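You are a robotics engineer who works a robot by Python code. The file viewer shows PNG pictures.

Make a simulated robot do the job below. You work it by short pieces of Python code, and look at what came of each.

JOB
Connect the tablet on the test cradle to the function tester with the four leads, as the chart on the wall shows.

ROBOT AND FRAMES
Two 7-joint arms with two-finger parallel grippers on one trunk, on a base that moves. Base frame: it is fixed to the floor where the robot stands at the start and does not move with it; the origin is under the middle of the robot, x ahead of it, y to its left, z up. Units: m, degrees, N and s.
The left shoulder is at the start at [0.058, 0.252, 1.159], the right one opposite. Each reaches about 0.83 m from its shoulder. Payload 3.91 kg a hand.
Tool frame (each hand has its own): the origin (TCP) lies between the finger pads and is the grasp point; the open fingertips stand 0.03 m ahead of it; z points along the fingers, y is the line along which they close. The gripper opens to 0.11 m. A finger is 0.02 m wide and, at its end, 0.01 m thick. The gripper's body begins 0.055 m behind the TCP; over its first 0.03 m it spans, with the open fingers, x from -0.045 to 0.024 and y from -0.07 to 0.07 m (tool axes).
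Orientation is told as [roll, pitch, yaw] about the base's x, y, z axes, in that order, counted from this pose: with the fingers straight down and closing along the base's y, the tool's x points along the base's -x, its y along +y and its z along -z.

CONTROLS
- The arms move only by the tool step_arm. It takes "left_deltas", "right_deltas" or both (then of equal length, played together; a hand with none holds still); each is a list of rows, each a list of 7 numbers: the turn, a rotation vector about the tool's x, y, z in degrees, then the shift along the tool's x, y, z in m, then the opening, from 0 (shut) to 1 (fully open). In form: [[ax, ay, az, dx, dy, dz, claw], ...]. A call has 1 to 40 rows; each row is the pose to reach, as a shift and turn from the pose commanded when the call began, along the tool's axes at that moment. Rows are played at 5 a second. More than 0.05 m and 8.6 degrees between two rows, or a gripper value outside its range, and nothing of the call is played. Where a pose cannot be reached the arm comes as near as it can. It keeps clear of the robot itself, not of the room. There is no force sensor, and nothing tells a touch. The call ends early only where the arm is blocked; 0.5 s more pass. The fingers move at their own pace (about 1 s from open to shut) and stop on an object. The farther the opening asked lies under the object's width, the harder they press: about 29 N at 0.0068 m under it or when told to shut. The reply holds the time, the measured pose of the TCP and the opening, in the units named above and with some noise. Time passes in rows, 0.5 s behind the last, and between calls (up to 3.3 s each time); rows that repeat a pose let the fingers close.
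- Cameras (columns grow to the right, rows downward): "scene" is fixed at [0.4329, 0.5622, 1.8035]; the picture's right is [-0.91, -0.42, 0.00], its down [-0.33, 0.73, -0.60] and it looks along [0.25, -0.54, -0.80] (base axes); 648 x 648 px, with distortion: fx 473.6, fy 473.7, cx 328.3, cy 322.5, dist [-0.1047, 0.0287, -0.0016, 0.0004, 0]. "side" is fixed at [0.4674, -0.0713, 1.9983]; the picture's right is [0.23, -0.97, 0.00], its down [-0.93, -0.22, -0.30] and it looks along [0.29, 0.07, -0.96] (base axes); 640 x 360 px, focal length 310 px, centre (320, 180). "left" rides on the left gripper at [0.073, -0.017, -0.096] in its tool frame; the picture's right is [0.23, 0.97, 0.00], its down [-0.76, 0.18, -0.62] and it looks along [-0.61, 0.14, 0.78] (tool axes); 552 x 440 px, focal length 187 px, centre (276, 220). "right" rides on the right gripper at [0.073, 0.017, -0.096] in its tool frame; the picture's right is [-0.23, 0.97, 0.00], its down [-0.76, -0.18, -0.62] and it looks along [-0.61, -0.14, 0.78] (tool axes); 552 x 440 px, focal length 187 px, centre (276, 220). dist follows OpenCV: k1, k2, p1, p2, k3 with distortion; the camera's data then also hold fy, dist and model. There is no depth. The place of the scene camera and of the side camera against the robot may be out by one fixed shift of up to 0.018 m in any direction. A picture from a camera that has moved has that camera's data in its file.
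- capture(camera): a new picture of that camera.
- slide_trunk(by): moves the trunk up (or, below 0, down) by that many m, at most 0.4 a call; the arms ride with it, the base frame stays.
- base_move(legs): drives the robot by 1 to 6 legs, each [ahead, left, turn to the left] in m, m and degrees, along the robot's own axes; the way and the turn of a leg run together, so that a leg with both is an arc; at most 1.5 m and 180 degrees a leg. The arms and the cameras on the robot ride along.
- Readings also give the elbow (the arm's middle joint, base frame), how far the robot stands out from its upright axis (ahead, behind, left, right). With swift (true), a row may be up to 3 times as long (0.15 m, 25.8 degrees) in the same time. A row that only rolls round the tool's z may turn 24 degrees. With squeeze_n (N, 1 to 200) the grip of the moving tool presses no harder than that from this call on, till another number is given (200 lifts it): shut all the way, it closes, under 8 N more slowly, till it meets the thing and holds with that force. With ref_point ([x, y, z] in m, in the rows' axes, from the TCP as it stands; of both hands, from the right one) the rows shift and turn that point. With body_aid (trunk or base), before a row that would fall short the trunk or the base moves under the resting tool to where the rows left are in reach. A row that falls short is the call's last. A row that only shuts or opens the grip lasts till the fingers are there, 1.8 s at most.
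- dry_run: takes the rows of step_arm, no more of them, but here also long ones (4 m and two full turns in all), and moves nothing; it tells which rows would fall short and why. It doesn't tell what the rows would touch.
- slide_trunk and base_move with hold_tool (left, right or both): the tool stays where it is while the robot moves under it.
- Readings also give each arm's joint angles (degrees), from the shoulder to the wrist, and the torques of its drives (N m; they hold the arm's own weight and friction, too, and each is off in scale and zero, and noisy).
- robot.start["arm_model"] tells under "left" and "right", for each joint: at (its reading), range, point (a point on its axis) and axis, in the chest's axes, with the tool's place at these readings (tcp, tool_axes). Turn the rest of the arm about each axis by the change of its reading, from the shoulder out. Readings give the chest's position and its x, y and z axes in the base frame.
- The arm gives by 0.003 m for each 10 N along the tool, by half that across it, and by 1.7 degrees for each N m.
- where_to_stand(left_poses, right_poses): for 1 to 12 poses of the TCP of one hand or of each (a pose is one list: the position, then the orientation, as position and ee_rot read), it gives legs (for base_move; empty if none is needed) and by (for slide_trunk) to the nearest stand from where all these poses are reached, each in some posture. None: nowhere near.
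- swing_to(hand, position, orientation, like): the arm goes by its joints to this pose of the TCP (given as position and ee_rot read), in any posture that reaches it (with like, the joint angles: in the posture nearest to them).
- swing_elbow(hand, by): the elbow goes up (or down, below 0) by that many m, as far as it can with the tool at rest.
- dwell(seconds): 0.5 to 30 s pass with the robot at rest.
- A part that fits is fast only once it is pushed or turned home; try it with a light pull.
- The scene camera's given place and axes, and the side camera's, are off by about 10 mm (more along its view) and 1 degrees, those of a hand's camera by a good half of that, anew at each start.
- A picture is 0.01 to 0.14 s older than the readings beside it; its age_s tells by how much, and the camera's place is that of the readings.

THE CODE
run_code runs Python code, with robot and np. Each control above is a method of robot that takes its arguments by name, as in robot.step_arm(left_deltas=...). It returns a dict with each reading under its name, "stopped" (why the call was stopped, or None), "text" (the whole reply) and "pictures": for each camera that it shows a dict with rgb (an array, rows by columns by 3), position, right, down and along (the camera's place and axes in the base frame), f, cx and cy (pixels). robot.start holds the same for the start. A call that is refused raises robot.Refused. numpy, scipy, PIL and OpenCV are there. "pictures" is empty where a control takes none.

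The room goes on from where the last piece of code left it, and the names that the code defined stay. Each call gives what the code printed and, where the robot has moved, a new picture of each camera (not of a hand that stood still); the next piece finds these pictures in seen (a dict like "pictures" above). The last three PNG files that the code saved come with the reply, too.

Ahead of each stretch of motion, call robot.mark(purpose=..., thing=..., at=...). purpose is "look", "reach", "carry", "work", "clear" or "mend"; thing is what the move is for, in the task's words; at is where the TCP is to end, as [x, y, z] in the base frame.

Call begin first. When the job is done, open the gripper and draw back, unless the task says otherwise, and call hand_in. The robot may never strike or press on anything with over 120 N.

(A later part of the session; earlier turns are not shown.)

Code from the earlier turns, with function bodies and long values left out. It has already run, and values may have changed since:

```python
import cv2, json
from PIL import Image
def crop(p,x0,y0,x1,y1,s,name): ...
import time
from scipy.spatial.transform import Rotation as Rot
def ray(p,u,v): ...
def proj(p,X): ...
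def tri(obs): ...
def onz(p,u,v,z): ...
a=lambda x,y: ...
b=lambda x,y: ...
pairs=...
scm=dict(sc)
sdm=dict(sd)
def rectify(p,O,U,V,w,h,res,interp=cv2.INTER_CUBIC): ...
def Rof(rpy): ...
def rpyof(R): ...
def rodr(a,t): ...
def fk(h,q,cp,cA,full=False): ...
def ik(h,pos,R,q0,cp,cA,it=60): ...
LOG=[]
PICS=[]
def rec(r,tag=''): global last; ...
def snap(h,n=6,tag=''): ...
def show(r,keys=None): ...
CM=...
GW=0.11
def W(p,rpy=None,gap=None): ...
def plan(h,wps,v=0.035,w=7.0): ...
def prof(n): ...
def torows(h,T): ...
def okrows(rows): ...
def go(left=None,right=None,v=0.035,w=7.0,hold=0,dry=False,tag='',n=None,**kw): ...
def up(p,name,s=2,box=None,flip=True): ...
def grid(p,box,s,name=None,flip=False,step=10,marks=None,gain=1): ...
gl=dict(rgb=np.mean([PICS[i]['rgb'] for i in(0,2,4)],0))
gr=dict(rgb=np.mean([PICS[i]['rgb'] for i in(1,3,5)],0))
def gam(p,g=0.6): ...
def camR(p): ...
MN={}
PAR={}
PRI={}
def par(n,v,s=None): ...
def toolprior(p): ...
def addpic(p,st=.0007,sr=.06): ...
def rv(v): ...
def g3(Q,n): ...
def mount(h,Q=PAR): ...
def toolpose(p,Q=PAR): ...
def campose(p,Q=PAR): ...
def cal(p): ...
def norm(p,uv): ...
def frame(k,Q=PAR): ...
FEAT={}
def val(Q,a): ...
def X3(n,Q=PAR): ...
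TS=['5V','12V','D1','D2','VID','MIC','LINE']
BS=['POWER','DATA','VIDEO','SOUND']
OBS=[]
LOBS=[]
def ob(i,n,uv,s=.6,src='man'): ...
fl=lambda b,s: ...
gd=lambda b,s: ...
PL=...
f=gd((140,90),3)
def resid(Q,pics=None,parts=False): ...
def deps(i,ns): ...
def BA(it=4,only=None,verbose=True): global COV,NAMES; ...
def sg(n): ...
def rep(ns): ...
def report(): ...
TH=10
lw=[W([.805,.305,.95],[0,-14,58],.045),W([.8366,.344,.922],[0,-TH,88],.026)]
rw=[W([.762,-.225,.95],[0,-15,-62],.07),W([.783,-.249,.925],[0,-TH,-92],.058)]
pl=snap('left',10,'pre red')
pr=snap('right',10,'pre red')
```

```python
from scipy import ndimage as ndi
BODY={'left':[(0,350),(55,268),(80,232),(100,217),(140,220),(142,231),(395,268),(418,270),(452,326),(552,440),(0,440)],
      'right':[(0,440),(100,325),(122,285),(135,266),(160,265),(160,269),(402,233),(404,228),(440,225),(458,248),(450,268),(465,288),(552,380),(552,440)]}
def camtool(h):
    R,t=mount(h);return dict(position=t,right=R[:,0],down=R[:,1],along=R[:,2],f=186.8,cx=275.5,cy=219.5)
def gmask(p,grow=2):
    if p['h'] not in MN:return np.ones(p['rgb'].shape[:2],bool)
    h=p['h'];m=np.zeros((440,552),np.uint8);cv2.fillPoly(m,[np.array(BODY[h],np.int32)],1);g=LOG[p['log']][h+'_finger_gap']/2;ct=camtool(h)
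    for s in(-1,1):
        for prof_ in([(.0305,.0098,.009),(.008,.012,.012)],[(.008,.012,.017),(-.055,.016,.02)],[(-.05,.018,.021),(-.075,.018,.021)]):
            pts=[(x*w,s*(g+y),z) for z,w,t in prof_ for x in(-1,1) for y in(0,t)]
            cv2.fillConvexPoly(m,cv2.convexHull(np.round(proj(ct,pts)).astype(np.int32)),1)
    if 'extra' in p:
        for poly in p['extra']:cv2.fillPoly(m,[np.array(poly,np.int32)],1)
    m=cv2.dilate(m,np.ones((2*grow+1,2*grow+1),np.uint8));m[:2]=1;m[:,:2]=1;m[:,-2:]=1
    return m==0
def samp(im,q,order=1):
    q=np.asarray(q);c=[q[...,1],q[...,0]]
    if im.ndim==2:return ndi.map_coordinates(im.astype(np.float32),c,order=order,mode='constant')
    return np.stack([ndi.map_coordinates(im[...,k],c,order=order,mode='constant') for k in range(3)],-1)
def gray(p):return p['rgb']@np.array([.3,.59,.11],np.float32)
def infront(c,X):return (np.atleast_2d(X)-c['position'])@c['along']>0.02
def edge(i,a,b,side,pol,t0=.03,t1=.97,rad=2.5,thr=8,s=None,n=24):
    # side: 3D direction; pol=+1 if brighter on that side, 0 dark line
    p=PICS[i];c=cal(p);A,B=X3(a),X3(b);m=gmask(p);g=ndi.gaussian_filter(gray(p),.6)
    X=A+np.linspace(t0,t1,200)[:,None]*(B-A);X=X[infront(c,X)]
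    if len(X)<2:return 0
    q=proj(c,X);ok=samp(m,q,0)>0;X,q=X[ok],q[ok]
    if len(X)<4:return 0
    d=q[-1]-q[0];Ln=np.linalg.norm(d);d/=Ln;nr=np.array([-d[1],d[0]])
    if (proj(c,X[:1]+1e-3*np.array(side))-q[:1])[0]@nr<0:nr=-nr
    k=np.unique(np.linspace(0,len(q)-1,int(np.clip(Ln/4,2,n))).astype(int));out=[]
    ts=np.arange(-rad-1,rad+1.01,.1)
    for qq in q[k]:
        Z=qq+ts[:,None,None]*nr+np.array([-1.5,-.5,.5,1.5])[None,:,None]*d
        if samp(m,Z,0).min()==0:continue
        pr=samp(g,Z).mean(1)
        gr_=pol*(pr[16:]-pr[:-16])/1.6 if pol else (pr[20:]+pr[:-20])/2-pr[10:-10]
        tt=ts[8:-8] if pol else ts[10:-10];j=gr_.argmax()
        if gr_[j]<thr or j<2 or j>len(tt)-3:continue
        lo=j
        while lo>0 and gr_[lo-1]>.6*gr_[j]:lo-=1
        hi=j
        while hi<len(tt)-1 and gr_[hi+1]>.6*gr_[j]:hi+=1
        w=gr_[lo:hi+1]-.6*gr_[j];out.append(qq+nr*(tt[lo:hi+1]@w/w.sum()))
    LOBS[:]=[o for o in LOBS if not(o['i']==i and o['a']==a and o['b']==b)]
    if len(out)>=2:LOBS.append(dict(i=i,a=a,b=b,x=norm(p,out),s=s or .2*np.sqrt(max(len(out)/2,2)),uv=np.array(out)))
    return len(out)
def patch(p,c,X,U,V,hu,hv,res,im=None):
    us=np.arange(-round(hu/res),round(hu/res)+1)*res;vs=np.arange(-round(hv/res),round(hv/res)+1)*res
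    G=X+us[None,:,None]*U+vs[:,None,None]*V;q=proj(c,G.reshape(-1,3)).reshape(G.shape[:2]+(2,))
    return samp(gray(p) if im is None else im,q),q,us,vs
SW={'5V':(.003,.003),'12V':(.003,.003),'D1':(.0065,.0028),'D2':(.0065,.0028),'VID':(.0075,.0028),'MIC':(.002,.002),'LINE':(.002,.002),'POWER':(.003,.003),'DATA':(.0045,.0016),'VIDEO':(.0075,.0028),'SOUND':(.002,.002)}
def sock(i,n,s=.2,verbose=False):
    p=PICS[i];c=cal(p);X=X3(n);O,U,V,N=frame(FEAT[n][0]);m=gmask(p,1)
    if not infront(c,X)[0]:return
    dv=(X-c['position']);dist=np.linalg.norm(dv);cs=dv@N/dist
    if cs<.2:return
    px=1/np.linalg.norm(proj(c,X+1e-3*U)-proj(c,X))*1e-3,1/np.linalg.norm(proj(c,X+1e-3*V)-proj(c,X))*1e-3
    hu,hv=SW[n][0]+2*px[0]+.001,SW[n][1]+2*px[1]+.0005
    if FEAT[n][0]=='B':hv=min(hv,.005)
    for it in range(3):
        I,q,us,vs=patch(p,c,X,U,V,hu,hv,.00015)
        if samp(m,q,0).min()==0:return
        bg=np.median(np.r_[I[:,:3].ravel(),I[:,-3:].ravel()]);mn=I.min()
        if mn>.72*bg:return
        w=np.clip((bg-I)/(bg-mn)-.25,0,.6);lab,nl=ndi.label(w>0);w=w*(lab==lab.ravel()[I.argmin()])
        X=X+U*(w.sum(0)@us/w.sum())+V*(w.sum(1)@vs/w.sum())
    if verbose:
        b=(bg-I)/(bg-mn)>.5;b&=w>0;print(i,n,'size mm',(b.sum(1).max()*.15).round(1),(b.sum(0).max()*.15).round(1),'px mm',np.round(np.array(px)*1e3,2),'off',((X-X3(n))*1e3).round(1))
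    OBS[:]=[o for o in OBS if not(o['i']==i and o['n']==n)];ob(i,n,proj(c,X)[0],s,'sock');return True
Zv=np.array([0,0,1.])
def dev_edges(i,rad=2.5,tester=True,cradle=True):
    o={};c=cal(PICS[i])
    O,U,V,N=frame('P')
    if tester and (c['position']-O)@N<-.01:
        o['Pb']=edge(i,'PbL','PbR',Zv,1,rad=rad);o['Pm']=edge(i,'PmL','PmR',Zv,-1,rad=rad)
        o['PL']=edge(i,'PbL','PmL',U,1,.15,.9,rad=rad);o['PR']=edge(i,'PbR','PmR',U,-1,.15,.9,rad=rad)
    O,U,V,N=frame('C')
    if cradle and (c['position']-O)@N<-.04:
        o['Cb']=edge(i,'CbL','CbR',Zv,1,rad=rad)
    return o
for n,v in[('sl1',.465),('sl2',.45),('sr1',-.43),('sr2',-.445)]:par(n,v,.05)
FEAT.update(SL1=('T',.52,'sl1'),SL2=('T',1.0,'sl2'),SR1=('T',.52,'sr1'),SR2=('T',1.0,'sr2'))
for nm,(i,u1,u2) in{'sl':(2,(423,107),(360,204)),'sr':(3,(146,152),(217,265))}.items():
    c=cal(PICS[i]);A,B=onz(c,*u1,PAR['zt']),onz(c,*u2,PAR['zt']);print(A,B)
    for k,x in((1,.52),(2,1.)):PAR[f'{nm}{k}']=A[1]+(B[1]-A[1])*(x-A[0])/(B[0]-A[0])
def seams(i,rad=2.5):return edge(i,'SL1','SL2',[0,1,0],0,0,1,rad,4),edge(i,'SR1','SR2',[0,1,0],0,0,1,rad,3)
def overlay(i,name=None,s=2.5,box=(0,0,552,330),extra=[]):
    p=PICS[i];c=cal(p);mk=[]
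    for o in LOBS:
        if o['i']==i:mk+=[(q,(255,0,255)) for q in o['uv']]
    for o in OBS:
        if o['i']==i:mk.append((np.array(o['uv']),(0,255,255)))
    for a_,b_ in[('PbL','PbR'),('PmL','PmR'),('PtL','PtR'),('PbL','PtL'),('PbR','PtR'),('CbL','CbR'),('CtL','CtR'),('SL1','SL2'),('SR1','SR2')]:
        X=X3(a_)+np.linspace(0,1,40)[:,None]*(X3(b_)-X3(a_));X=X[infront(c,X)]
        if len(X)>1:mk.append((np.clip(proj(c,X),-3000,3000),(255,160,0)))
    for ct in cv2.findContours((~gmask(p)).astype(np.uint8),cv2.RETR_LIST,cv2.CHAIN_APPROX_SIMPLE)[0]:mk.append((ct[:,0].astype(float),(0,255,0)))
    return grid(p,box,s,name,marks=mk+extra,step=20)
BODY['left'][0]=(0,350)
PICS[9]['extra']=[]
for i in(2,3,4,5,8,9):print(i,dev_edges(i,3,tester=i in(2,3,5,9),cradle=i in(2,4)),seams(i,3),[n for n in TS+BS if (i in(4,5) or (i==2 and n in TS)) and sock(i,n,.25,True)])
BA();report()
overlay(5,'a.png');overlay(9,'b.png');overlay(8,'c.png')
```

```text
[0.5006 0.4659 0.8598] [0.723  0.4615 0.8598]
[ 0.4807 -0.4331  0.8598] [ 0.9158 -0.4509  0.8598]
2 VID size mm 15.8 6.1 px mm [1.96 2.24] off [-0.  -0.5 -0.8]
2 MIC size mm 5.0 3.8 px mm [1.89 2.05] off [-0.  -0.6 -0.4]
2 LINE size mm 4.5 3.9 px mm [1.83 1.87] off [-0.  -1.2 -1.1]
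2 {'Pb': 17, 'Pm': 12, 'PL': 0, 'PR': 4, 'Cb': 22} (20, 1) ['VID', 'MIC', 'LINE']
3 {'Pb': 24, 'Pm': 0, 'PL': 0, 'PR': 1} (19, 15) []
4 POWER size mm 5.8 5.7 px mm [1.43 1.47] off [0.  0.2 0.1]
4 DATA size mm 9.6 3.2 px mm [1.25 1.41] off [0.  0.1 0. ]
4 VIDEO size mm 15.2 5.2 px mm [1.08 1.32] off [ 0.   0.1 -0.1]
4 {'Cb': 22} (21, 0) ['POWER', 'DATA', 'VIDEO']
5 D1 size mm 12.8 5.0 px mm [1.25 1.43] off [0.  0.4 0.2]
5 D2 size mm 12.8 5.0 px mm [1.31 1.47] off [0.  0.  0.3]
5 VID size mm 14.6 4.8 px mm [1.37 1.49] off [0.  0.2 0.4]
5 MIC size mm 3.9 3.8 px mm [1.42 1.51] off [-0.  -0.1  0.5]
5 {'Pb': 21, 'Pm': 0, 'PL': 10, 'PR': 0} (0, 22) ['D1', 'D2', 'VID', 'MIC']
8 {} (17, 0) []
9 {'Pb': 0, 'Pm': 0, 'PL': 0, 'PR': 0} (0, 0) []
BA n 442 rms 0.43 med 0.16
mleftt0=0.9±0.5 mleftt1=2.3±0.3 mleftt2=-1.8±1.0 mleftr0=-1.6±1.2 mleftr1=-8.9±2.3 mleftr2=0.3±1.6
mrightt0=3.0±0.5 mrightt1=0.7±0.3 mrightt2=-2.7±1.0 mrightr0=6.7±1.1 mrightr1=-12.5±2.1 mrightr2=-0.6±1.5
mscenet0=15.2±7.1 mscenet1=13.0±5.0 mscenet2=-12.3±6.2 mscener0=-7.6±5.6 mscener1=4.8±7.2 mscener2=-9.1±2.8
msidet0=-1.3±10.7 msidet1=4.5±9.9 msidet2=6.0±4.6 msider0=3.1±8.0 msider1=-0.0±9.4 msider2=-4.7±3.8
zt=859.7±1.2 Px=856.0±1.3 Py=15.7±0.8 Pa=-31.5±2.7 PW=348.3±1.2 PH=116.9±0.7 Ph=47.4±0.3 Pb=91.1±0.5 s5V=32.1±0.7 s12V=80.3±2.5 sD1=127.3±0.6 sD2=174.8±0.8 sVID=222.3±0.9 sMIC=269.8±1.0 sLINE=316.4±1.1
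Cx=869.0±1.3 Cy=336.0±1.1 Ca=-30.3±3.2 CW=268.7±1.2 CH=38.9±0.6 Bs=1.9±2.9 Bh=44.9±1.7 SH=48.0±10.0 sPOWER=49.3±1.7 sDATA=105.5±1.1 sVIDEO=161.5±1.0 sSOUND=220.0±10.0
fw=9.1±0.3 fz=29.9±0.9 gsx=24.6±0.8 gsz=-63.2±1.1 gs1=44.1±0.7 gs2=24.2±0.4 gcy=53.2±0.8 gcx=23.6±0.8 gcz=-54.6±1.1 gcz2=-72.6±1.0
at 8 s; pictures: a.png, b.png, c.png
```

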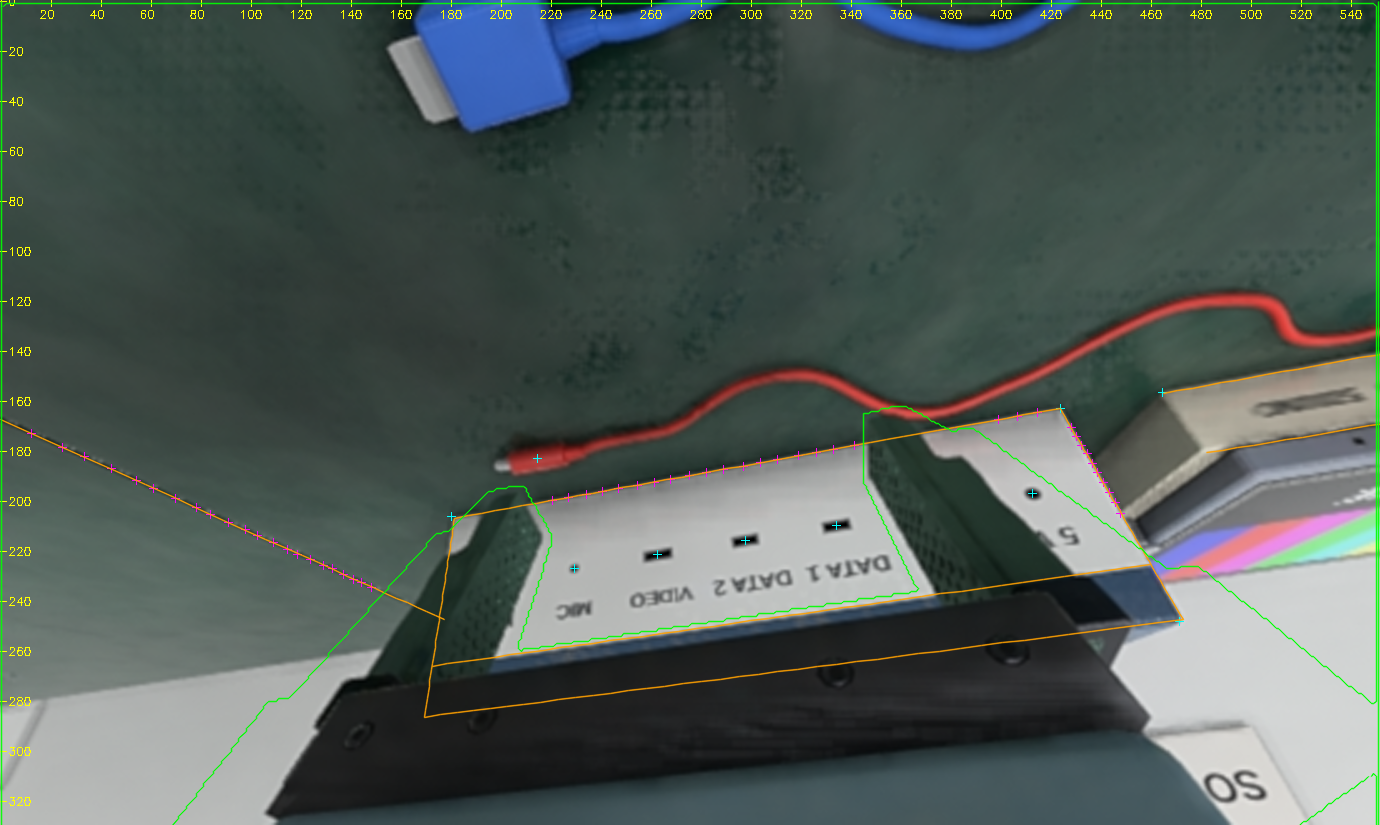

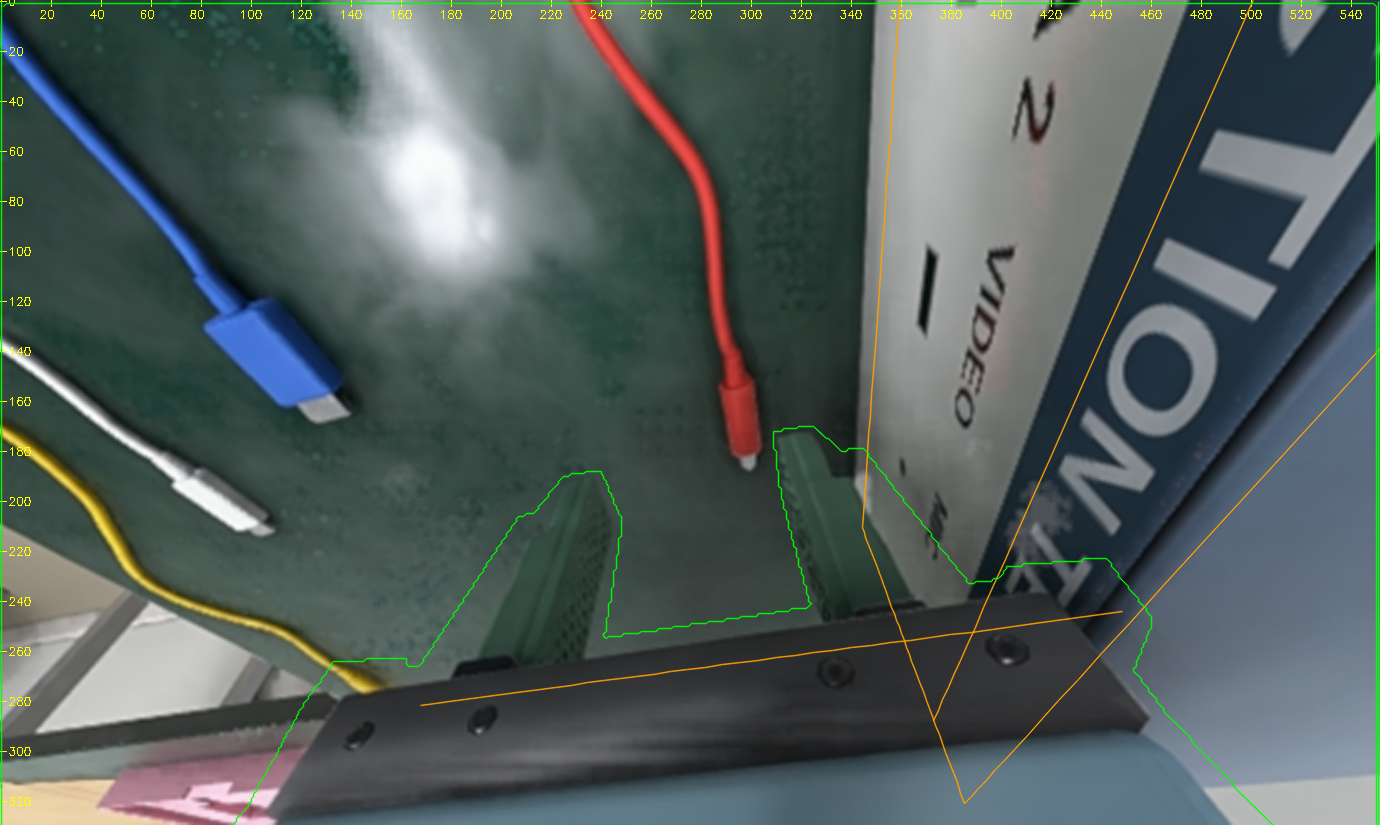

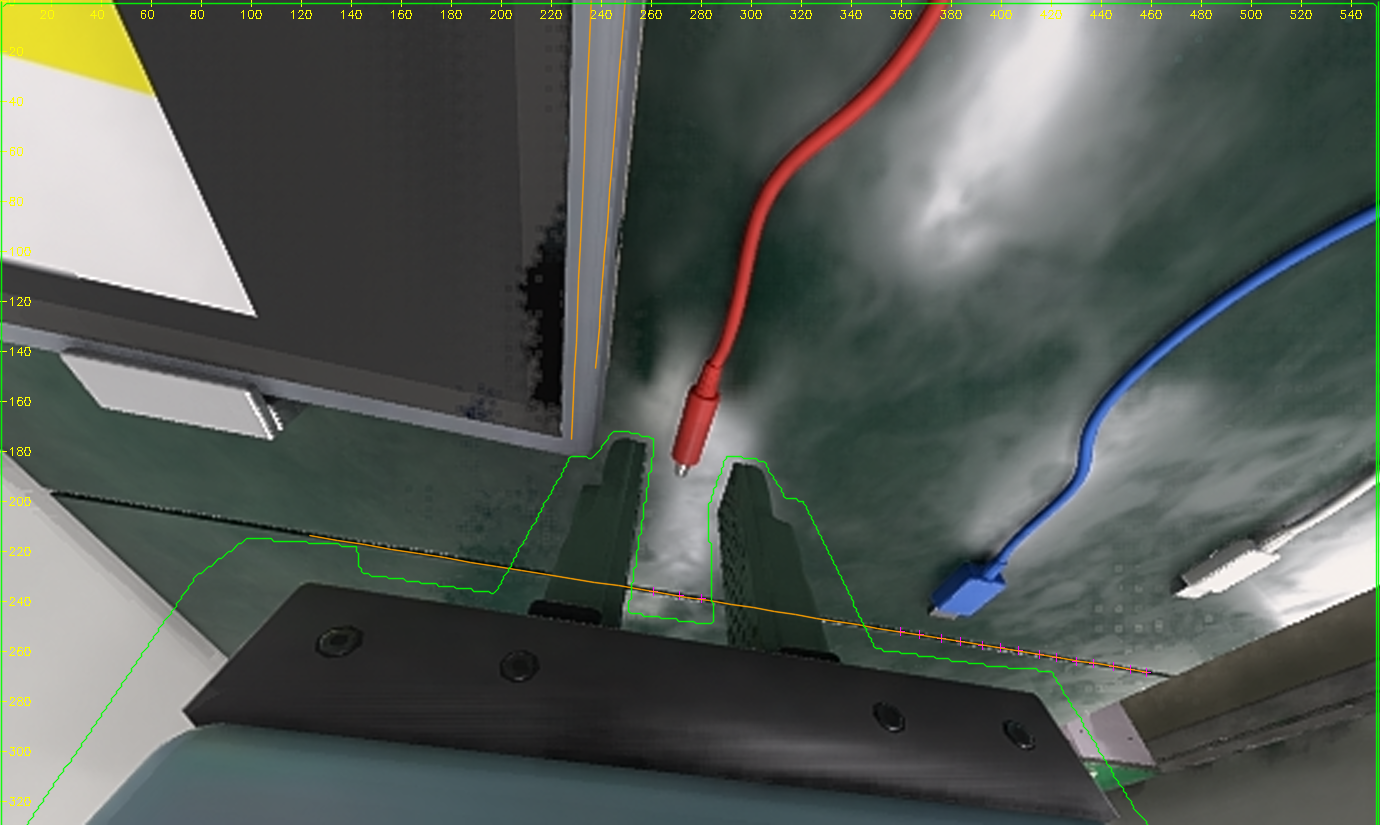

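```python
def gmask(p,grow=2):
    if p['h'] not in MN:return np.ones(p['rgb'].shape[:2],bool)
    h=p['h'];m=np.zeros((440,552),np.uint8);cv2.fillPoly(m,[np.array(BODY[h],np.int32)],1);g=LOG[p['log']][h+'_finger_gap']/2;ct=camtool(h)
    for s in(-1,1):
        for prof_ in([(.0302,.0093,.0085),(.008,.0105,.009)],[(.010,.0105,.0135),(-.055,.014,.014)]):
            pts=[(x*w,s*(g+y),z) for z,w,t in prof_ for x in(-1,1) for y in(0,t)]
            cv2.fillConvexPoly(m,cv2.convexHull(np.round(proj(ct,pts)).astype(np.int32)),1)
    for poly in p.get('extra',[]):cv2.fillPoly(m,[np.array(poly,np.int32)],1)
    if grow:m=cv2.dilate(m,np.ones((2*grow+1,2*grow+1),np.uint8))
    m[:2]=1;m[:,:2]=1;m[:,-2:]=1
    return m==0
f=gd((0,0),2.5)
ob(9,'VID',f(928,291),.6);ob(9,'MIC',gd((206,130),6)(930,1061-720),.4)
BA(2,verbose=False)
print(dev_edges(9,6,cradle=False));BA(2,verbose=False);print(dev_edges(9,2.5,cradle=False),sock(9,'VID',.3,True),sock(9,'MIC',.3,True));BA(2);
DIM={'r':dict(round=1,L=.028,w=.011,h=.011,ml=.011,mw=.0055,mh=.0055,bl=.01,bw=.007),'y':dict(round=1,L=.028,w=.009,h=.009,ml=.014,mw=.0035,mh=.0035,bl=.01,bw=.0065),
     'b':dict(round=0,L=.028,w=.021,h=.011,ml=.010,mw=.0139,mh=.0045,bl=.01,bw=.007),'A':dict(round=0,L=.028,w=.016,h=.008,ml=.012,mw=.012,mh=.0045,bl=.01,bw=.006),'C':dict(round=0,L=.026,w=.0125,h=.0065,ml=.007,mw=.0083,mh=.0025,bl=.01,bw=.0055)}
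TYP=dict(rL='r',rR='r',bL='b',bR='b',wL='A',wR='C',yL='y',yR='y')
def prism(x0,x1,w,h,rnd,w1=None):
    if rnd:t=np.arange(16)*np.pi/8;cs=np.c_[np.cos(t)*w/2,np.sin(t)*h/2]
    else:
        c=min(w,h)*.1;cs=np.array([(w/2,h/2-c),(w/2-c,h/2),(-w/2+c,h/2),(-w/2,h/2-c),(-w/2,-h/2+c),(-w/2+c,-h/2),(w/2-c,-h/2),(w/2,-h/2+c)])
    return np.c_[np.full(len(cs),x0),cs*(w1 or 1)],np.c_[np.full(len(cs),x1),cs]
def parts(D): # plug frame: origin at housing front centre, x to the tip, z up
    return [prism(0,D['ml'],D['mw'],D['mh'],D['round']),prism(-D['L'],0,D['w'],D['h'],D['round']),prism(-D['L']-D['bl'],-D['L'],D['bw'],D['bw'],1,.75),prism(-D['L']-D['bl']-.012,-D['L']-D['bl'],.0042,.0042,1)]
def Rpl(yaw,pitch=0,roll=0):return Rot.from_euler('xyz',[roll,-pitch,yaw],degrees=True).as_matrix()
SS=6
def render(c,box,D,t,R,sh=(0,0),blur=.6,use=(0,1,2,3)):
    Hh,Ww=box[3]-box[1],box[2]-box[0];lab=np.zeros((Hh*SS,Ww*SS),np.uint8);ps=parts(D)
    cl=R.T@(c['position']-t);order=[0,1,2,3] if cl[0]<-D['L'] else([3,2,1,0] if cl[0]>0 else[0,3,2,1])
    f=lambda X:np.round((((proj(c,X@R.T+t)+sh-box[:2])+.5)*SS-.5)*16).astype(np.int32)
    for k in order:
        if k not in use:continue
        A,B=ps[k];a_,b_=f(A),f(B);n=len(A)
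        cv2.fillConvexPoly(lab,cv2.convexHull(np.vstack([a_,b_])),1+4*k,cv2.LINE_8,4)
        if k<2:
            for j in range(n):
                j2=(j+1)%n;mid=(A[j]+A[j2])/2;e=A[j2]-A[j];nr=np.array([0,e[2],-e[1]]);nr/=np.linalg.norm(nr)
                if nr@(cl-mid)>0 and abs(nr[2])<.6:cv2.fillConvexPoly(lab,np.array([a_[j],a_[j2],b_[j2],b_[j]]),(2 if nr[1]>0 else 3)+4*k,cv2.LINE_8,4)
            if cl[0]<A[0,0]:cv2.fillConvexPoly(lab,a_,4+4*k,cv2.LINE_8,4)
            if cl[0]>B[0,0]:cv2.fillConvexPoly(lab,b_,4+4*k,cv2.LINE_8,4)
    M=[cv2.GaussianBlur(cv2.resize((lab==v).astype(np.float32),(Ww,Hh),interpolation=cv2.INTER_AREA),(0,0),blur) for v in(1,2,3,4,5,6,7,8,9,13)]
    return np.stack(M,-1)
def plugbox(c,D,t,R,m=6):
    q=proj(c,np.vstack([np.vstack(x) for x in parts(D)[:3]])@R.T+t)
    return np.array([max(0,int(q[:,0].min()-m)),max(0,int(q[:,1].min()-m)),min(552,int(q[:,0].max()+m+1)),min(440,int(q[:,1].max()+m+1))])
class View:
    def __init__(s,i,D,t,R,band=4,grow=1,use=(0,1,2,3)):
        s.p=PICS[i];s.c=cal(s.p);s.box=b=plugbox(s.c,D,t,R,band+2);s.blur=.45 if s.p['h']=='left' else .8;s.use=use
        M=render(s.c,b,D,t,R,use=tuple(k for k in use if k<3)).sum(-1)>.05
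        s.m=(cv2.dilate(M.astype(np.uint8),cv2.getStructuringElement(cv2.MORPH_ELLIPSE,(2*band+1,2*band+1)))>0)&gmask(s.p,grow)[b[1]:b[3],b[0]:b[2]]
        s.I=s.p['rgb'][b[1]:b[3],b[0]:b[2]][s.m];yy,xx=np.nonzero(s.m);x=(xx-xx.mean())/(xx.std()+1);y=(yy-yy.mean())/(yy.std()+1)
        s.B=np.c_[np.ones_like(x),x,y,x*x,x*y,y*y]
    def res(s,D,t,R,sh=(0,0)):
        M=render(s.c,s.box,D,t,R,np.array(sh),s.blur,s.use)[s.m];A=np.c_[M,s.B*(1-M.sum(1,keepdims=True))]
        co=np.linalg.solve(A.T@A+1e-3*np.eye(A.shape[1]),A.T@s.I);return (s.I-A@co).ravel()
def gn(fun,x0,steps,it=12,prior=None,lam=1e-3):
    x=np.array(x0,float);steps=np.array(steps,float);r=fun(x)
    for k in range(it):
        J=np.array([(fun(x+np.eye(len(x))[j]*steps[j])-fun(x-np.eye(len(x))[j]*steps[j]))/2 for j in range(len(x))]).T
        w=1/(1+(r/25)**2);H=J.T@(J*w[:,None]);d=np.linalg.solve(H+lam*np.diag(np.diag(H))+1e-6*np.eye(len(x)),-J.T@(w*r));d/=max(1,abs(d).max()/4)
        cost=lambda r:np.log1p((r/25)**2).sum()
        for sc_ in(1.5,1,.4):
            r2=fun(x+d*steps*sc_)
            if cost(r2)<cost(r):x=x+d*steps*sc_;r=r2;break
        else:break
        if abs(d).max()<.05:break
    return x,np.sqrt(np.mean(r**2))
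PP={}
for n in PL:
    s=1 if n[1]=='L' else -1;PP[n]=np.array([X3(n)[0],X3(n)[1]+s*.014,s*90-1.8])
def tablepose(n,x=None,D=None):
    x=PP[n] if x is None else x;D=D or DIM[TYP[n]];return np.array([x[0],x[1],PAR['zt']+D['h']/2]),Rpl(x[2])
def fitplug(n,ids,dims=(),rounds=2,free=False):
    D=DIM[TYP[n]];sh=np.zeros((len(ids),2))
    for rd in range(rounds):
        vs=[View(i,D,*tablepose(n),band=5 if rd==0 else 3) for i in ids];nd=len(dims) if rd else 0
        def un(x):
            E=dict(D)
            for k,v in zip(dims[:nd],x[3:]):E[k]=v
            if E['round']:E['h']=E['w'];E['mh']=E['mw']
            return E,np.vstack([np.zeros((1,2)),x[3+nd:].reshape(-1,2)]) if free else sh
        def fun(x):
            E,s_=un(x);return np.concatenate([v.res(E,*tablepose(n,x,E),s_[k]) for k,v in enumerate(vs)])
        x,rms=gn(fun,np.r_[PP[n],[D[k] for k in dims[:nd]],sh[1:].ravel() if free else[]],[3e-4,3e-4,.7]+[3e-4]*nd+([.3]*(2*len(ids)-2) if free else[]))
        E,sh=un(x);D.update(E);PP[n]=x[:3]
    print(n,ids,PP[n].round(4),{k:round(D[k]*1e3,1) for k in dims},'rms',round(rms,1),sh[1:].round(1).tolist() if free else '')
    return sh
def plugmarks(c,D,t,R,sh=0,col=(255,255,0)):
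    mk=[]
    for A,B in parts(D)[:3]:
        q=proj(c,np.vstack([A,B])@R.T+t)+sh;hq=cv2.convexHull(q.astype(np.float32))[:,0];mk.append((np.vstack([hq,hq[:1]]),col))
    return mk
def tile(i,D,t,R,sh=0,size=380,m=8,extra=[]):
    c=cal(PICS[i]);b=plugbox(c,D,t,R,m);n=max(b[2]-b[0],b[3]-b[1]);u0=int(np.clip((b[0]+b[2]-n)//2,0,552-n));v0=int(np.clip((b[1]+b[3]-n)//2,0,440-n))
    return cv2.resize(grid(PICS[i],(u0,v0,u0+n,v0+n),size/n,marks=plugmarks(c,D,t,R,sh)+extra,step=20),(size,size))
t0=time.time()
s1=fitplug('rR',[9,5,2],('L','w','ml','mw','bl','bw'),3,True);s2=fitplug('rL',[8,2],(),2,True);s3=fitplug('bR',[9,5,2],('L','w','h','ml','mw','mh'),3,True);print(time.time()-t0)
Image.fromarray(np.vstack([np.hstack([tile(9,DIM['r'],*tablepose('rR')),tile(5,DIM['r'],*tablepose('rR'),s1[1]),tile(8,DIM['r'],*tablepose('rL'))]),np.hstack([tile(9,DIM['b'],*tablepose('bR')),tile(5,DIM['b'],*tablepose('bR'),s3[1]),tile(2,DIM['b'],*tablepose('bR'),s3[2])])])).save('a.png')
report()
```

```text
{'Pb': 22, 'Pm': 22, 'PL': 0, 'PR': 0}
9 VID size mm 15.6 5.2 px mm [0.5  0.97] off [-0.  -0.5 -0.8]
9 MIC size mm 5.1 4.6 px mm [0.92 0.98] off [-0.  -0.9 -0.6]
{'Pb': 21, 'Pm': 23, 'PL': 0, 'PR': 0} True True
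BA n 490 rms 0.44 med 0.18
rR [9, 5, 2] [  0.8014  -0.2662 -92.088 ] {'L': np.float64(27.9), 'w': np.float64(10.4), 'ml': np.float64(8.9), 'mw': np.float64(4.3), 'bl': np.float64(11.6), 'bw': np.float64(5.5)} rms 9.9 [[-1.1, -0.6], [0.1, -0.4]]
rL [8, 2] [ 0.8343  0.3599 86.3053] {} rms 18.2 [[-0.4, -0.6]]
bR [9, 5, 2] [  0.665   -0.2045 -91.6506] {'L': np.float64(27.1), 'w': np.float64(19.6), 'h': np.float64(9.4), 'ml': np.float64(9.5), 'mw': np.float64(14.6), 'mh': np.float64(2.3)} rms 10.2 [[-1.1, -1.8], [-2.1, -0.6]]
11.98750615119934
mleftt0=1.2±0.4 mleftt1=2.1±0.3 mleftt2=-3.7±0.9 mleftr0=-1.4±1.1 mleftr1=-5.5±2.1 mleftr2=1.7±1.5
mrightt0=3.3±0.4 mrightt1=1.1±0.3 mrightt2=-4.6±0.9 mrightr0=7.4±1.0 mrightr1=-8.3±1.7 mrightr2=0.5±1.5
mscenet0=13.8±7.0 mscenet1=12.1±5.0 mscenet2=-13.9±6.2 mscener0=-8.2±5.6 mscener1=4.4±7.2 mscener2=-10.7±2.8
msidet0=-1.4±10.7 msidet1=3.8±9.9 msidet2=5.0±4.5 msider0=3.8±8.0 msider1=1.8±9.4 msider2=-5.7±3.8
zt=861.3±1.0 Px=852.3±0.8 Py=14.7±0.7 Pa=-30.7±2.1 PW=346.6±1.0 PH=116.3±0.7 Ph=47.1±0.3 Pb=91.1±0.4 s5V=31.8±0.7 s12V=79.5±2.4 sD1=126.3±0.5 sD2=173.5±0.6 sVID=220.6±0.7 sMIC=268.2±0.8 sLINE=314.8±1.0
Cx=866.3±1.0 Cy=334.4±1.0 Ca=-30.8±3.1 CW=267.5±1.1 CH=38.8±0.6 Bs=1.9±2.9 Bh=44.8±1.7 SH=48.0±10.0 sPOWER=49.1±1.7 sDATA=104.9±1.0 sVIDEO=160.6±0.9 sSOUND=220.0±10.0
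fw=9.2±0.3 fz=29.4±0.9 gsx=24.1±0.8 gsz=-64.3±1.0 gs1=44.9±0.7 gs2=24.7±0.4 gcy=54.2±0.8 gcx=23.2±0.8 gcz=-55.5±1.1 gcz2=-73.8±0.9
at 8 s; pictures: a.png
```

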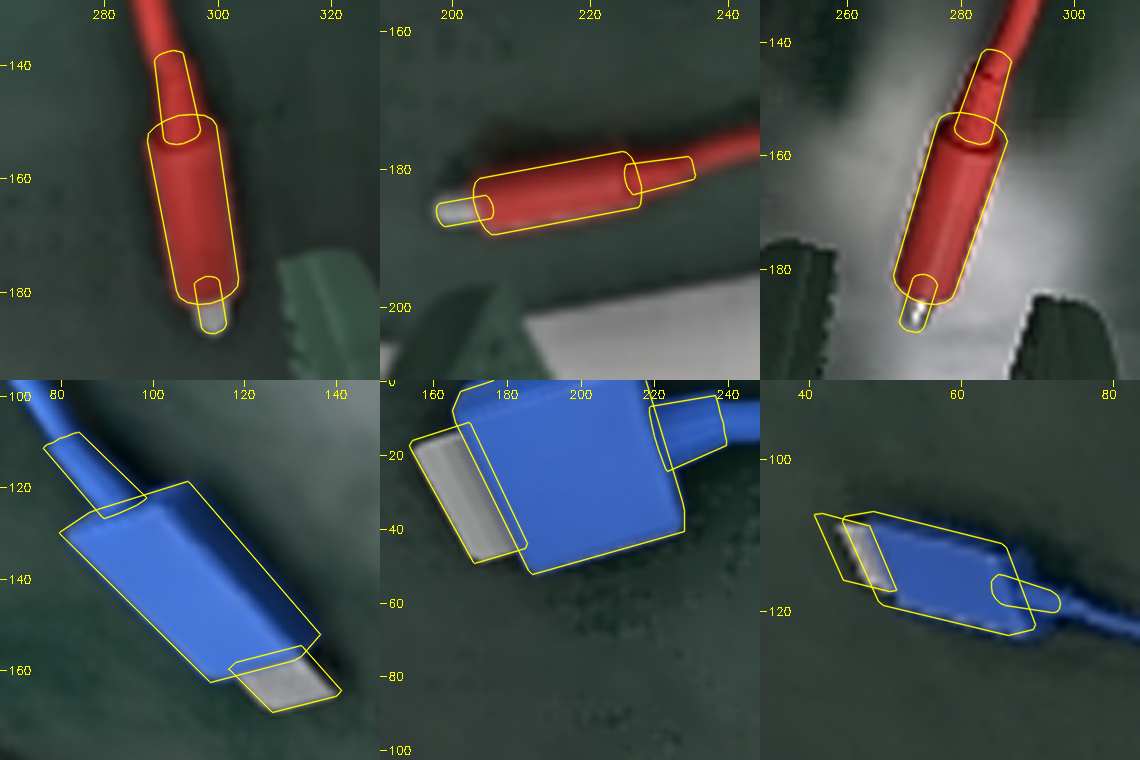

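```python
par('Pd',0,.0005)
for n in TS:FEAT[n]=('P','s'+n,'Ph','Pd')
DIM['r'].update(L=.028,w=.0105,h=.0105,ml=.0095,mw=.0052,mh=.0052,bl=.010,bw=.006);DIM['b'].update(L=.028,w=.02,h=.01,ml=.0095,mw=.014,mh=.0043,bl=.011,bw=.006)
def sync(n):
    D=DIM[TYP[n]];a_=np.radians(PP[n][2]);PP[n][:2]=np.array([PAR[n+'x'],PAR[n+'y']])+D['L']/2*np.array([np.cos(a_),np.sin(a_)])
def plugobs(n,i,s=.3):
    D=DIM[TYP[n]];t,R=tablepose(n);c=cal(PICS[i]);Xc=t-R[:,0]*D['L']/2;FEAT[n]=('T',n+'x',n+'y',D['h']/2)
    if not infront(c,Xc)[0]:return
    q=proj(c,np.array([t,Xc,t-R[:,0]*D['L']]))
    if samp(gmask(PICS[i],1),q,0).min()==0 or np.linalg.norm(q[0]-q[2])<7:return
    v=View(i,D,t,R,band=5)
    st=min([(a_,b_) for a_ in(-2,0,2) for b_ in(-2,0,2)],key=lambda s_:np.sum(v.res(D,t,R,s_)**2))
    sh,rms=gn(lambda x:v.res(D,t,R,x),st,[.3,.3])
    OBS[:]=[o for o in OBS if not(o['i']==i and o['n']==n)];ob(i,n,q[1]+sh,s+.005*np.linalg.norm(q[0]-q[2]),'plug');return sh.round(1).tolist()
for n in PL:PP[n][2]=(90 if n[1]=='L' else -90)-1.8;sync(n)
for rd in range(2):
    for n in PL:
        o={i:plugobs(n,i) for i in(0,1,2,3,4,5,8,9)}
        if rd:print(n,{k:v for k,v in o.items() if v})
    BA(2)
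    for n in PL:sync(n)
    if rd==0:
        fitplug('wR',[9,3],('L','w','h','ml'),2,True);fitplug('wL',[8,2,3],('L','w','h','ml'),2,True);fitplug('yL',[2,3],('L','w','ml'),2,True);fitplug('bR',[9,5],('L','w','h','ml'),2,True)
        for n in PL:sync(n)
report();rep(['Pd'])
for i in(0,1,2,3,4,5,8,9):print(i,(g3(PAR,f'p{i}t')*1e3).round(1),np.degrees(g3(PAR,f'p{i}r')).round(2))
for n in PL:print(n,PP[n])
Image.fromarray(np.hstack([tile(9,DIM['C'],*tablepose('wR')),tile(8,DIM['A'],*tablepose('wL')),tile(2,DIM['y'],*tablepose('yL'))])).save('a.png')
```

```text
BA n 524 rms 0.52 med 0.21
wR [9, 3] [  0.586   -0.2479 -87.6446] {'L': np.float64(27.7), 'w': np.float64(13.3), 'h': np.float64(5.5), 'ml': np.float64(6.6)} rms 12.1 [[0.4, 0.7]]
wL [8, 2, 3] [ 0.5824  0.3812 88.0053] {'L': np.float64(27.8), 'w': np.float64(16.2), 'h': np.float64(6.7), 'ml': np.float64(7.7)} rms 19.7 [[-0.7, 0.3], [-0.9, 1.0]]
yL [2, 3] [ 0.5391  0.2225 86.4618] {'L': np.float64(27.6), 'w': np.float64(9.4), 'ml': np.float64(13.0)} rms 13.3 [[-0.8, 0.1]]
bR [9, 5] [  0.6647  -0.2042 -91.8341] {'L': np.float64(27.2), 'w': np.float64(19.5), 'h': np.float64(10.1), 'ml': np.float64(9.2)} rms 10.8 [[-0.7, -0.5]]
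rL {2: [-0.3, -0.6], 3: [-0.7, -0.2], 8: [-0.1, 0.5]}
rR {2: [0.0, -0.1], 3: [0.1, -0.2], 5: [-0.4, -0.0], 9: [0.1, -0.2]}
bL {0: [-0.2, -0.1], 1: [0.2, -0.2], 2: [-0.0, -0.1], 3: [-0.5, 0.1], 4: [0.3, 0.6], 8: [0.0, 0.1]}
bR {0: [-0.1, -0.1], 1: [-0.3, 0.1], 2: [0.5, 0.2], 3: [-0.2, 0.3], 5: [-0.6, 0.1], 9: [0.4, 0.1]}
wL {0: [-0.1, 0.4], 1: [0.5, 0.2], 2: [-0.1, 0.2], 3: [0.1, 0.6], 8: [-1.6, 1.4]}
wR {0: [0.0, 0.1], 1: [1.2, 0.1], 3: [0.7, 0.2], 9: [-0.1, 0.6]}
yL {0: [0.1, 0.3], 1: [0.4, -0.3], 2: [0.4, 0.6], 3: [-0.5, 0.2]}
yR {3: [-0.3, 0.1]}
BA n 526 rms 0.5 med 0.21
mleftt0=1.5±0.4 mleftt1=1.9±0.3 mleftt2=-3.8±0.9 mleftr0=-1.9±0.9 mleftr1=-5.6±1.6 mleftr2=0.7±1.1
mrightt0=3.6±0.4 mrightt1=1.4±0.3 mrightt2=-4.6±0.8 mrightr0=7.6±0.9 mrightr1=-8.6±1.3 mrightr2=1.7±1.1
mscenet0=11.0±6.8 mscenet1=9.2±4.6 mscenet2=-17.0±5.8 mscener0=-7.2±5.3 mscener1=1.5±7.0 mscener2=-9.2±2.5
msidet0=-1.4±10.7 msidet1=8.0±9.8 msidet2=1.7±4.2 msider0=-0.1±8.0 msider1=1.2±9.4 msider2=-5.7±3.5
zt=860.6±0.9 Px=852.8±0.7 Py=14.8±0.6 Pa=-31.8±1.8 PW=347.0±0.9 PH=116.5±0.7 Ph=47.9±0.3 Pb=91.4±0.3 s5V=32.1±0.7 s12V=79.3±2.4 sD1=126.4±0.5 sD2=173.5±0.6 sVID=220.5±0.6 sMIC=268.0±0.7 sLINE=314.6±0.9
Cx=866.3±0.8 Cy=334.5±0.8 Ca=-29.8±2.9 CW=267.8±0.9 CH=38.9±0.6 Bs=1.9±2.9 Bh=44.9±1.7 SH=48.0±10.0 sPOWER=49.1±1.7 sDATA=105.0±1.0 sVIDEO=160.8±0.8 sSOUND=220.0±10.0
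fw=9.3±0.3 fz=29.6±0.8 gsx=23.9±0.8 gsz=-64.1±1.0 gs1=45.3±0.6 gs2=24.9±0.4 gcy=54.5±0.7 gcx=23.1±0.8 gcz=-55.3±1.0 gcz2=-73.8±0.9
Pd=-0.6±0.2
0 [-0.2  0.2  0.3] [-0.01 -0.    0.01]
1 [ 0.4 -0.2  0.4] [ 0.01 -0.03 -0.03]
2 [-0.  -0.3 -0.4] [-0.    0.02  0.01]
3 [-0.1  0.3  0.2] [ 0.01 -0.01  0.01]
4 [-0.7 -0.7 -0.2] [-0.02  0.    0.  ]
5 [-0.2  0.2 -1. ] [-0.04  0.02  0.03]
8 [0.2 0.2 0.5] [ 0.03  0.01 -0.02]
9 [0.6 0.3 0.3] [ 0.03 -0.02 -0.06]
rL [ 0.834   0.3593 88.2   ]
rR [  0.8011  -0.2663 -91.8   ]
bL [ 0.6846  0.422  88.2   ]
bR [  0.6645  -0.2041 -91.8341]
wL [ 0.5834  0.3803 88.0053]
wR [  0.5873  -0.2469 -87.6446]
yL [ 0.5388  0.2219 86.4618]
yR [  0.5144  -0.4036 -91.8   ]
at 8 s; pictures: a.png
```

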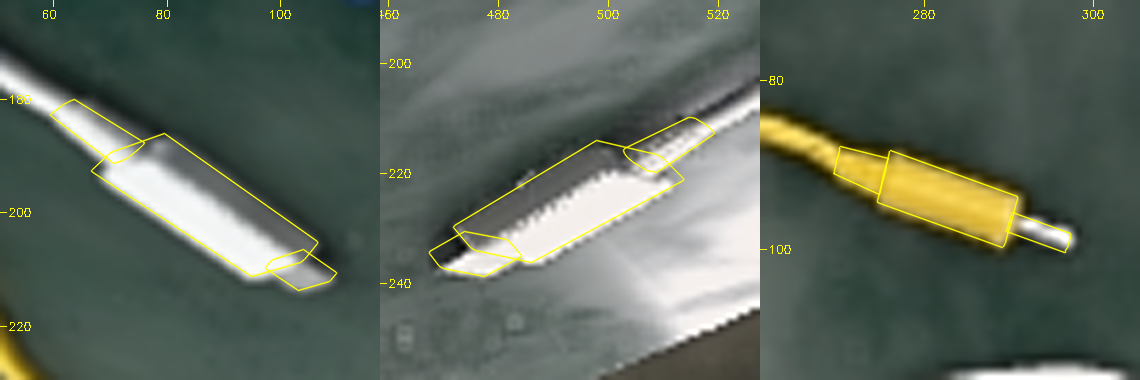

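```python
def grasp_pose(n,lat=0,s=-.016,hc=.0008,th=None,yaw=None):
    th=TH if th is None else th;D=DIM[TYP[n]];t,Rp=tablepose(n);R=Rof([0,-th,PP[n][2] if yaw is None else yaw]);T=np.radians(th)
    zp=.03-(D['h']/2-hc-.0095*np.sin(T))/np.cos(T)
    return t+Rp[:,0]*s+Rp[:,1]*lat-zp*R[:,2],R
def corr(p):
    t,R=toolpose(p);c=LOG[p['log']]['cmd'][p['h']];return c['p']-t,c['R']@R.T
def Wc(p,t,R,gap=None,k=1.0):
    dt,dR=corr(p);dR=Rot.from_rotvec(k*Rot.from_matrix(dR).as_rotvec()).as_matrix();return W(t+k*dt,rpyof(dR@R),gap)
for i in(4,5,8,9):
    dt,dR=corr(PICS[i]);print(i,(dt*1e3).round(1),np.degrees(Rot.from_matrix(dR).as_rotvec()).round(2))
PP['rL'][2]=87.5
tl,Rl=grasp_pose('rL');tr,Rr=grasp_pose('rR',lat=-.022);print(tl,tr)
lw=[Wc(PICS[8],tl,Rl,.024,.7)];rw=[Wc(PICS[9],tr,Rr,.066,.7)]
r=go(left=lw,right=rw,v=.012,tag='down red')
pl=snap('left',10,'down red');pr=snap('right',10,'down red');addpic(pl);addpic(pr)
il,ir=pl['id'],pr['id']
def observe(i,plugs=(),socks=(),rad=3,tester=True,cradle=False,seam=True,verbose=True):
    o={}
    for k in range(2):
        o=dev_edges(i,rad if k==0 else 2.2,tester,cradle)
        if seam:o['seam']=seams(i,rad if k==0 else 2.2)
        o.update({n:plugobs(n,i) for n in plugs});o['socks']=[n for n in socks if sock(i,n,.25)]
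        BA(2,only=lambda n:n.startswith(f'p{i}t') or n.startswith(f'p{i}r'),verbose=False)
    if verbose:print(i,{k:v for k,v in o.items() if v})
observe(il,['rL','bL','wL'],tester=False);observe(ir,['rR','bR','wR'],['VID','MIC'],seam=False)
BA(2);rep(['zt','fz','Ph','Px','Cx'])
for n in PL:sync(n)
def lowest(p):
    t,R=toolpose(p);g=LOG[p['log']][p['h']+'_finger_gap']/2;return [round((t+R@[.0095,s*(g+.003),.03])[2]-PAR['zt'],4) for s in(-1,1)]
def inhand(p,n):
    t,R=toolpose(p);tp,Rp=tablepose(n);return R.T@(tp-t),R.T@Rp
for p,n in((pl,'rL'),(pr,'rR')):
    dt,dR=corr(p);print(p['id'],'corr',(dt*1e3).round(1),np.degrees(Rot.from_matrix(dR).as_rotvec()).round(2),'tip clearance',lowest(p),'plug in tool',inhand(p,n)[0],inhand(p,n)[1][:,0])
Image.fromarray(np.hstack([tile(il,DIM['r'],*tablepose('rL'),size=450,m=16),tile(ir,DIM['r'],*tablepose('rR'),size=450,m=16)])).save('a.png')
```

```text
4 [ 0.7 -0.6  0. ] [-0.15 -0.12  0.14]
5 [ 1.5 -0.2 -0.3] [ 0.06  0.01 -0.17]
8 [0.6 0.  0.9] [-0.16 -0.27 -0.26]
9 [ 0.3 -1.5 -0.7] [-0.03 -0.44 -0.07]
[0.8331 0.3386 0.8926] [ 0.7798 -0.2449  0.8926]
rows 4 stopped None t 9.2
["left joints allow a turn about the tool's z of: [100.0, -240.0]", "right joints allow a turn about the tool's z of: [220.0, -130.0]"]
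left cmd [0.8335 0.3387 0.8932] [-0.2 -9.9 87.4] err mm [-0.2  1.1 -0. ] rot [0.0, -9.7, 87.3] gap 0.0241 q [104.4, 34.6, -85.7, 60.9, -105.4, 88.7, -65.8]
right cmd [ 0.78   -0.2459  0.8922] [  0.3 -10.  -91.9] err mm [-0.5 -0.6  0.6] rot [0.1, -10.1, -92.0] gap 0.0657 q [101.5, 33.5, -83.0, 79.6, -107.5, 95.2, -42.6]
10 {'seam': (9, 0), 'rL': [-0.3, -0.0], 'bL': [-0.0, -0.0], 'wL': [0.8, 0.6]}
11 {'Pb': 22, 'Pm': 20, 'rR': [0.0, -0.9], 'bR': [1.0, -0.7], 'wR': [0.2, 0.5], 'socks': ['VID', 'MIC']}
BA n 593 rms 0.5 med 0.19
zt=860.7±0.9 fz=29.7±0.8 Ph=47.8±0.3 Px=852.6±0.6 Cx=866.3±0.8
10 corr [ 0.8 -1.2  1.7] [ 0.19 -0.41  0.03] tip clearance [np.float64(-0.0004), np.float64(-0.0003)] plug in tool [-0.015  -0.0008  0.0285] [-0.9857  0.0037  0.1683]
11 corr [-0.  -0.7 -0.9] [ 0.1  -0.2   0.07] tip clearance [np.float64(0.001), np.float64(0.0012)] plug in tool [-0.0152  0.0216  0.0302] [-0.9844  0.0021  0.1757]
at 9 s; pictures: scene, right, left, side, a.png
```

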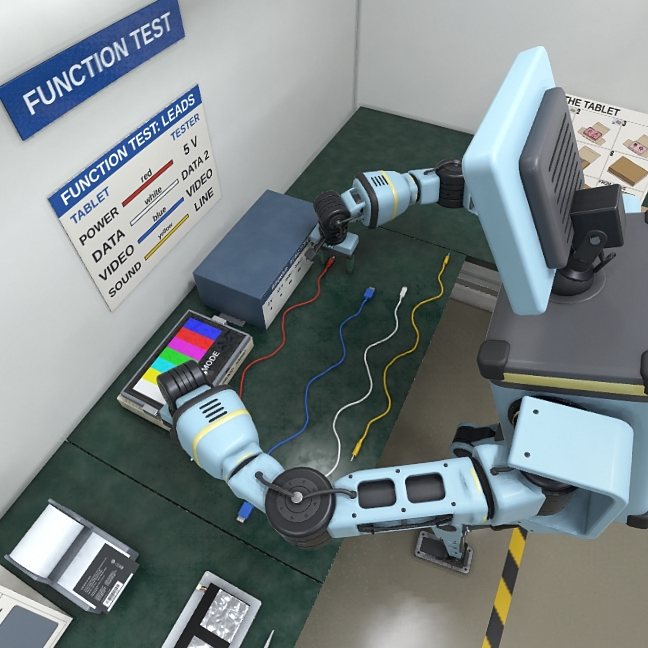

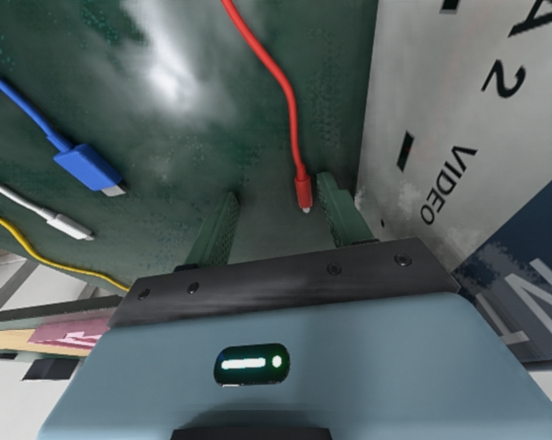

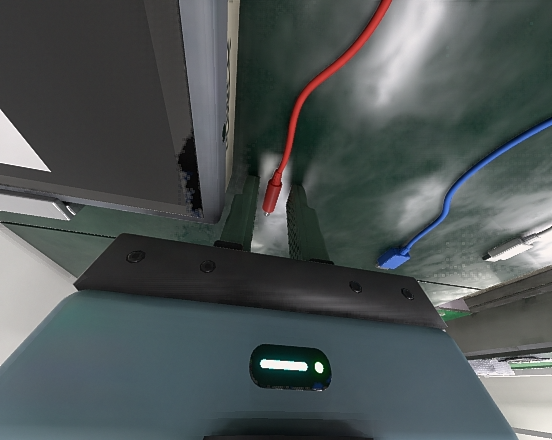

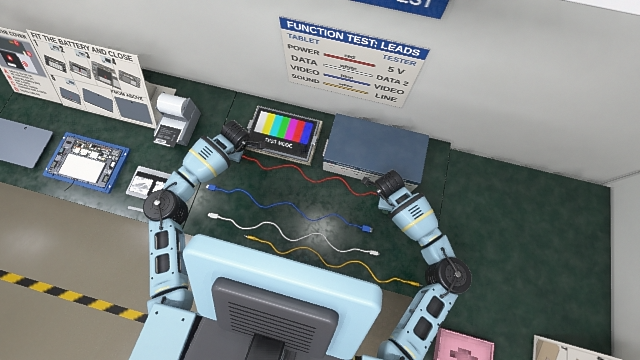

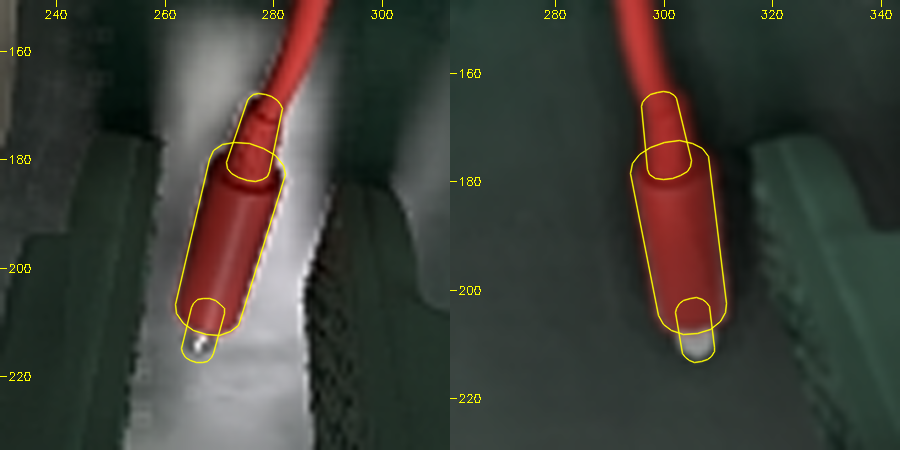

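```python
def grip(hs,gap,n=1,tag='',**kw):
    rows={}
    for h in hs:
        g=gap[h] if isinstance(gap,dict) else gap
        rows[h+'_deltas']=[[0,0,0,0,0,0,float(c)] for c in np.linspace(CM[h]['c'],g/GW,n+1)[1:]];CM[h]['c']=g/GW
    r=robot.step_arm(**rows,**kw);rec(r,tag);LOG[-1]['cmd']={h:dict(c) for h,c in CM.items()}
    print('stopped',r['stopped'],'t',r['time'],{h:r[h+'_finger_gap'] for h in hs});return r
r=grip(['left','right'],0,6,'grip red')
pl=snap('left',10,'grip red');pr=snap('right',10,'grip red');addpic(pl);addpic(pr)
Image.fromarray(np.hstack([grid(pl,(236,140,316,240),7,gain=1.4),grid(pr,(236,140,316,240),7,gain=1.4)])).save('a.png')
```

```text
stopped None t 11.0 {'left': 0.0096, 'right': 0.0096}
at 11 s; pictures: scene, right, left, side, a.png
```

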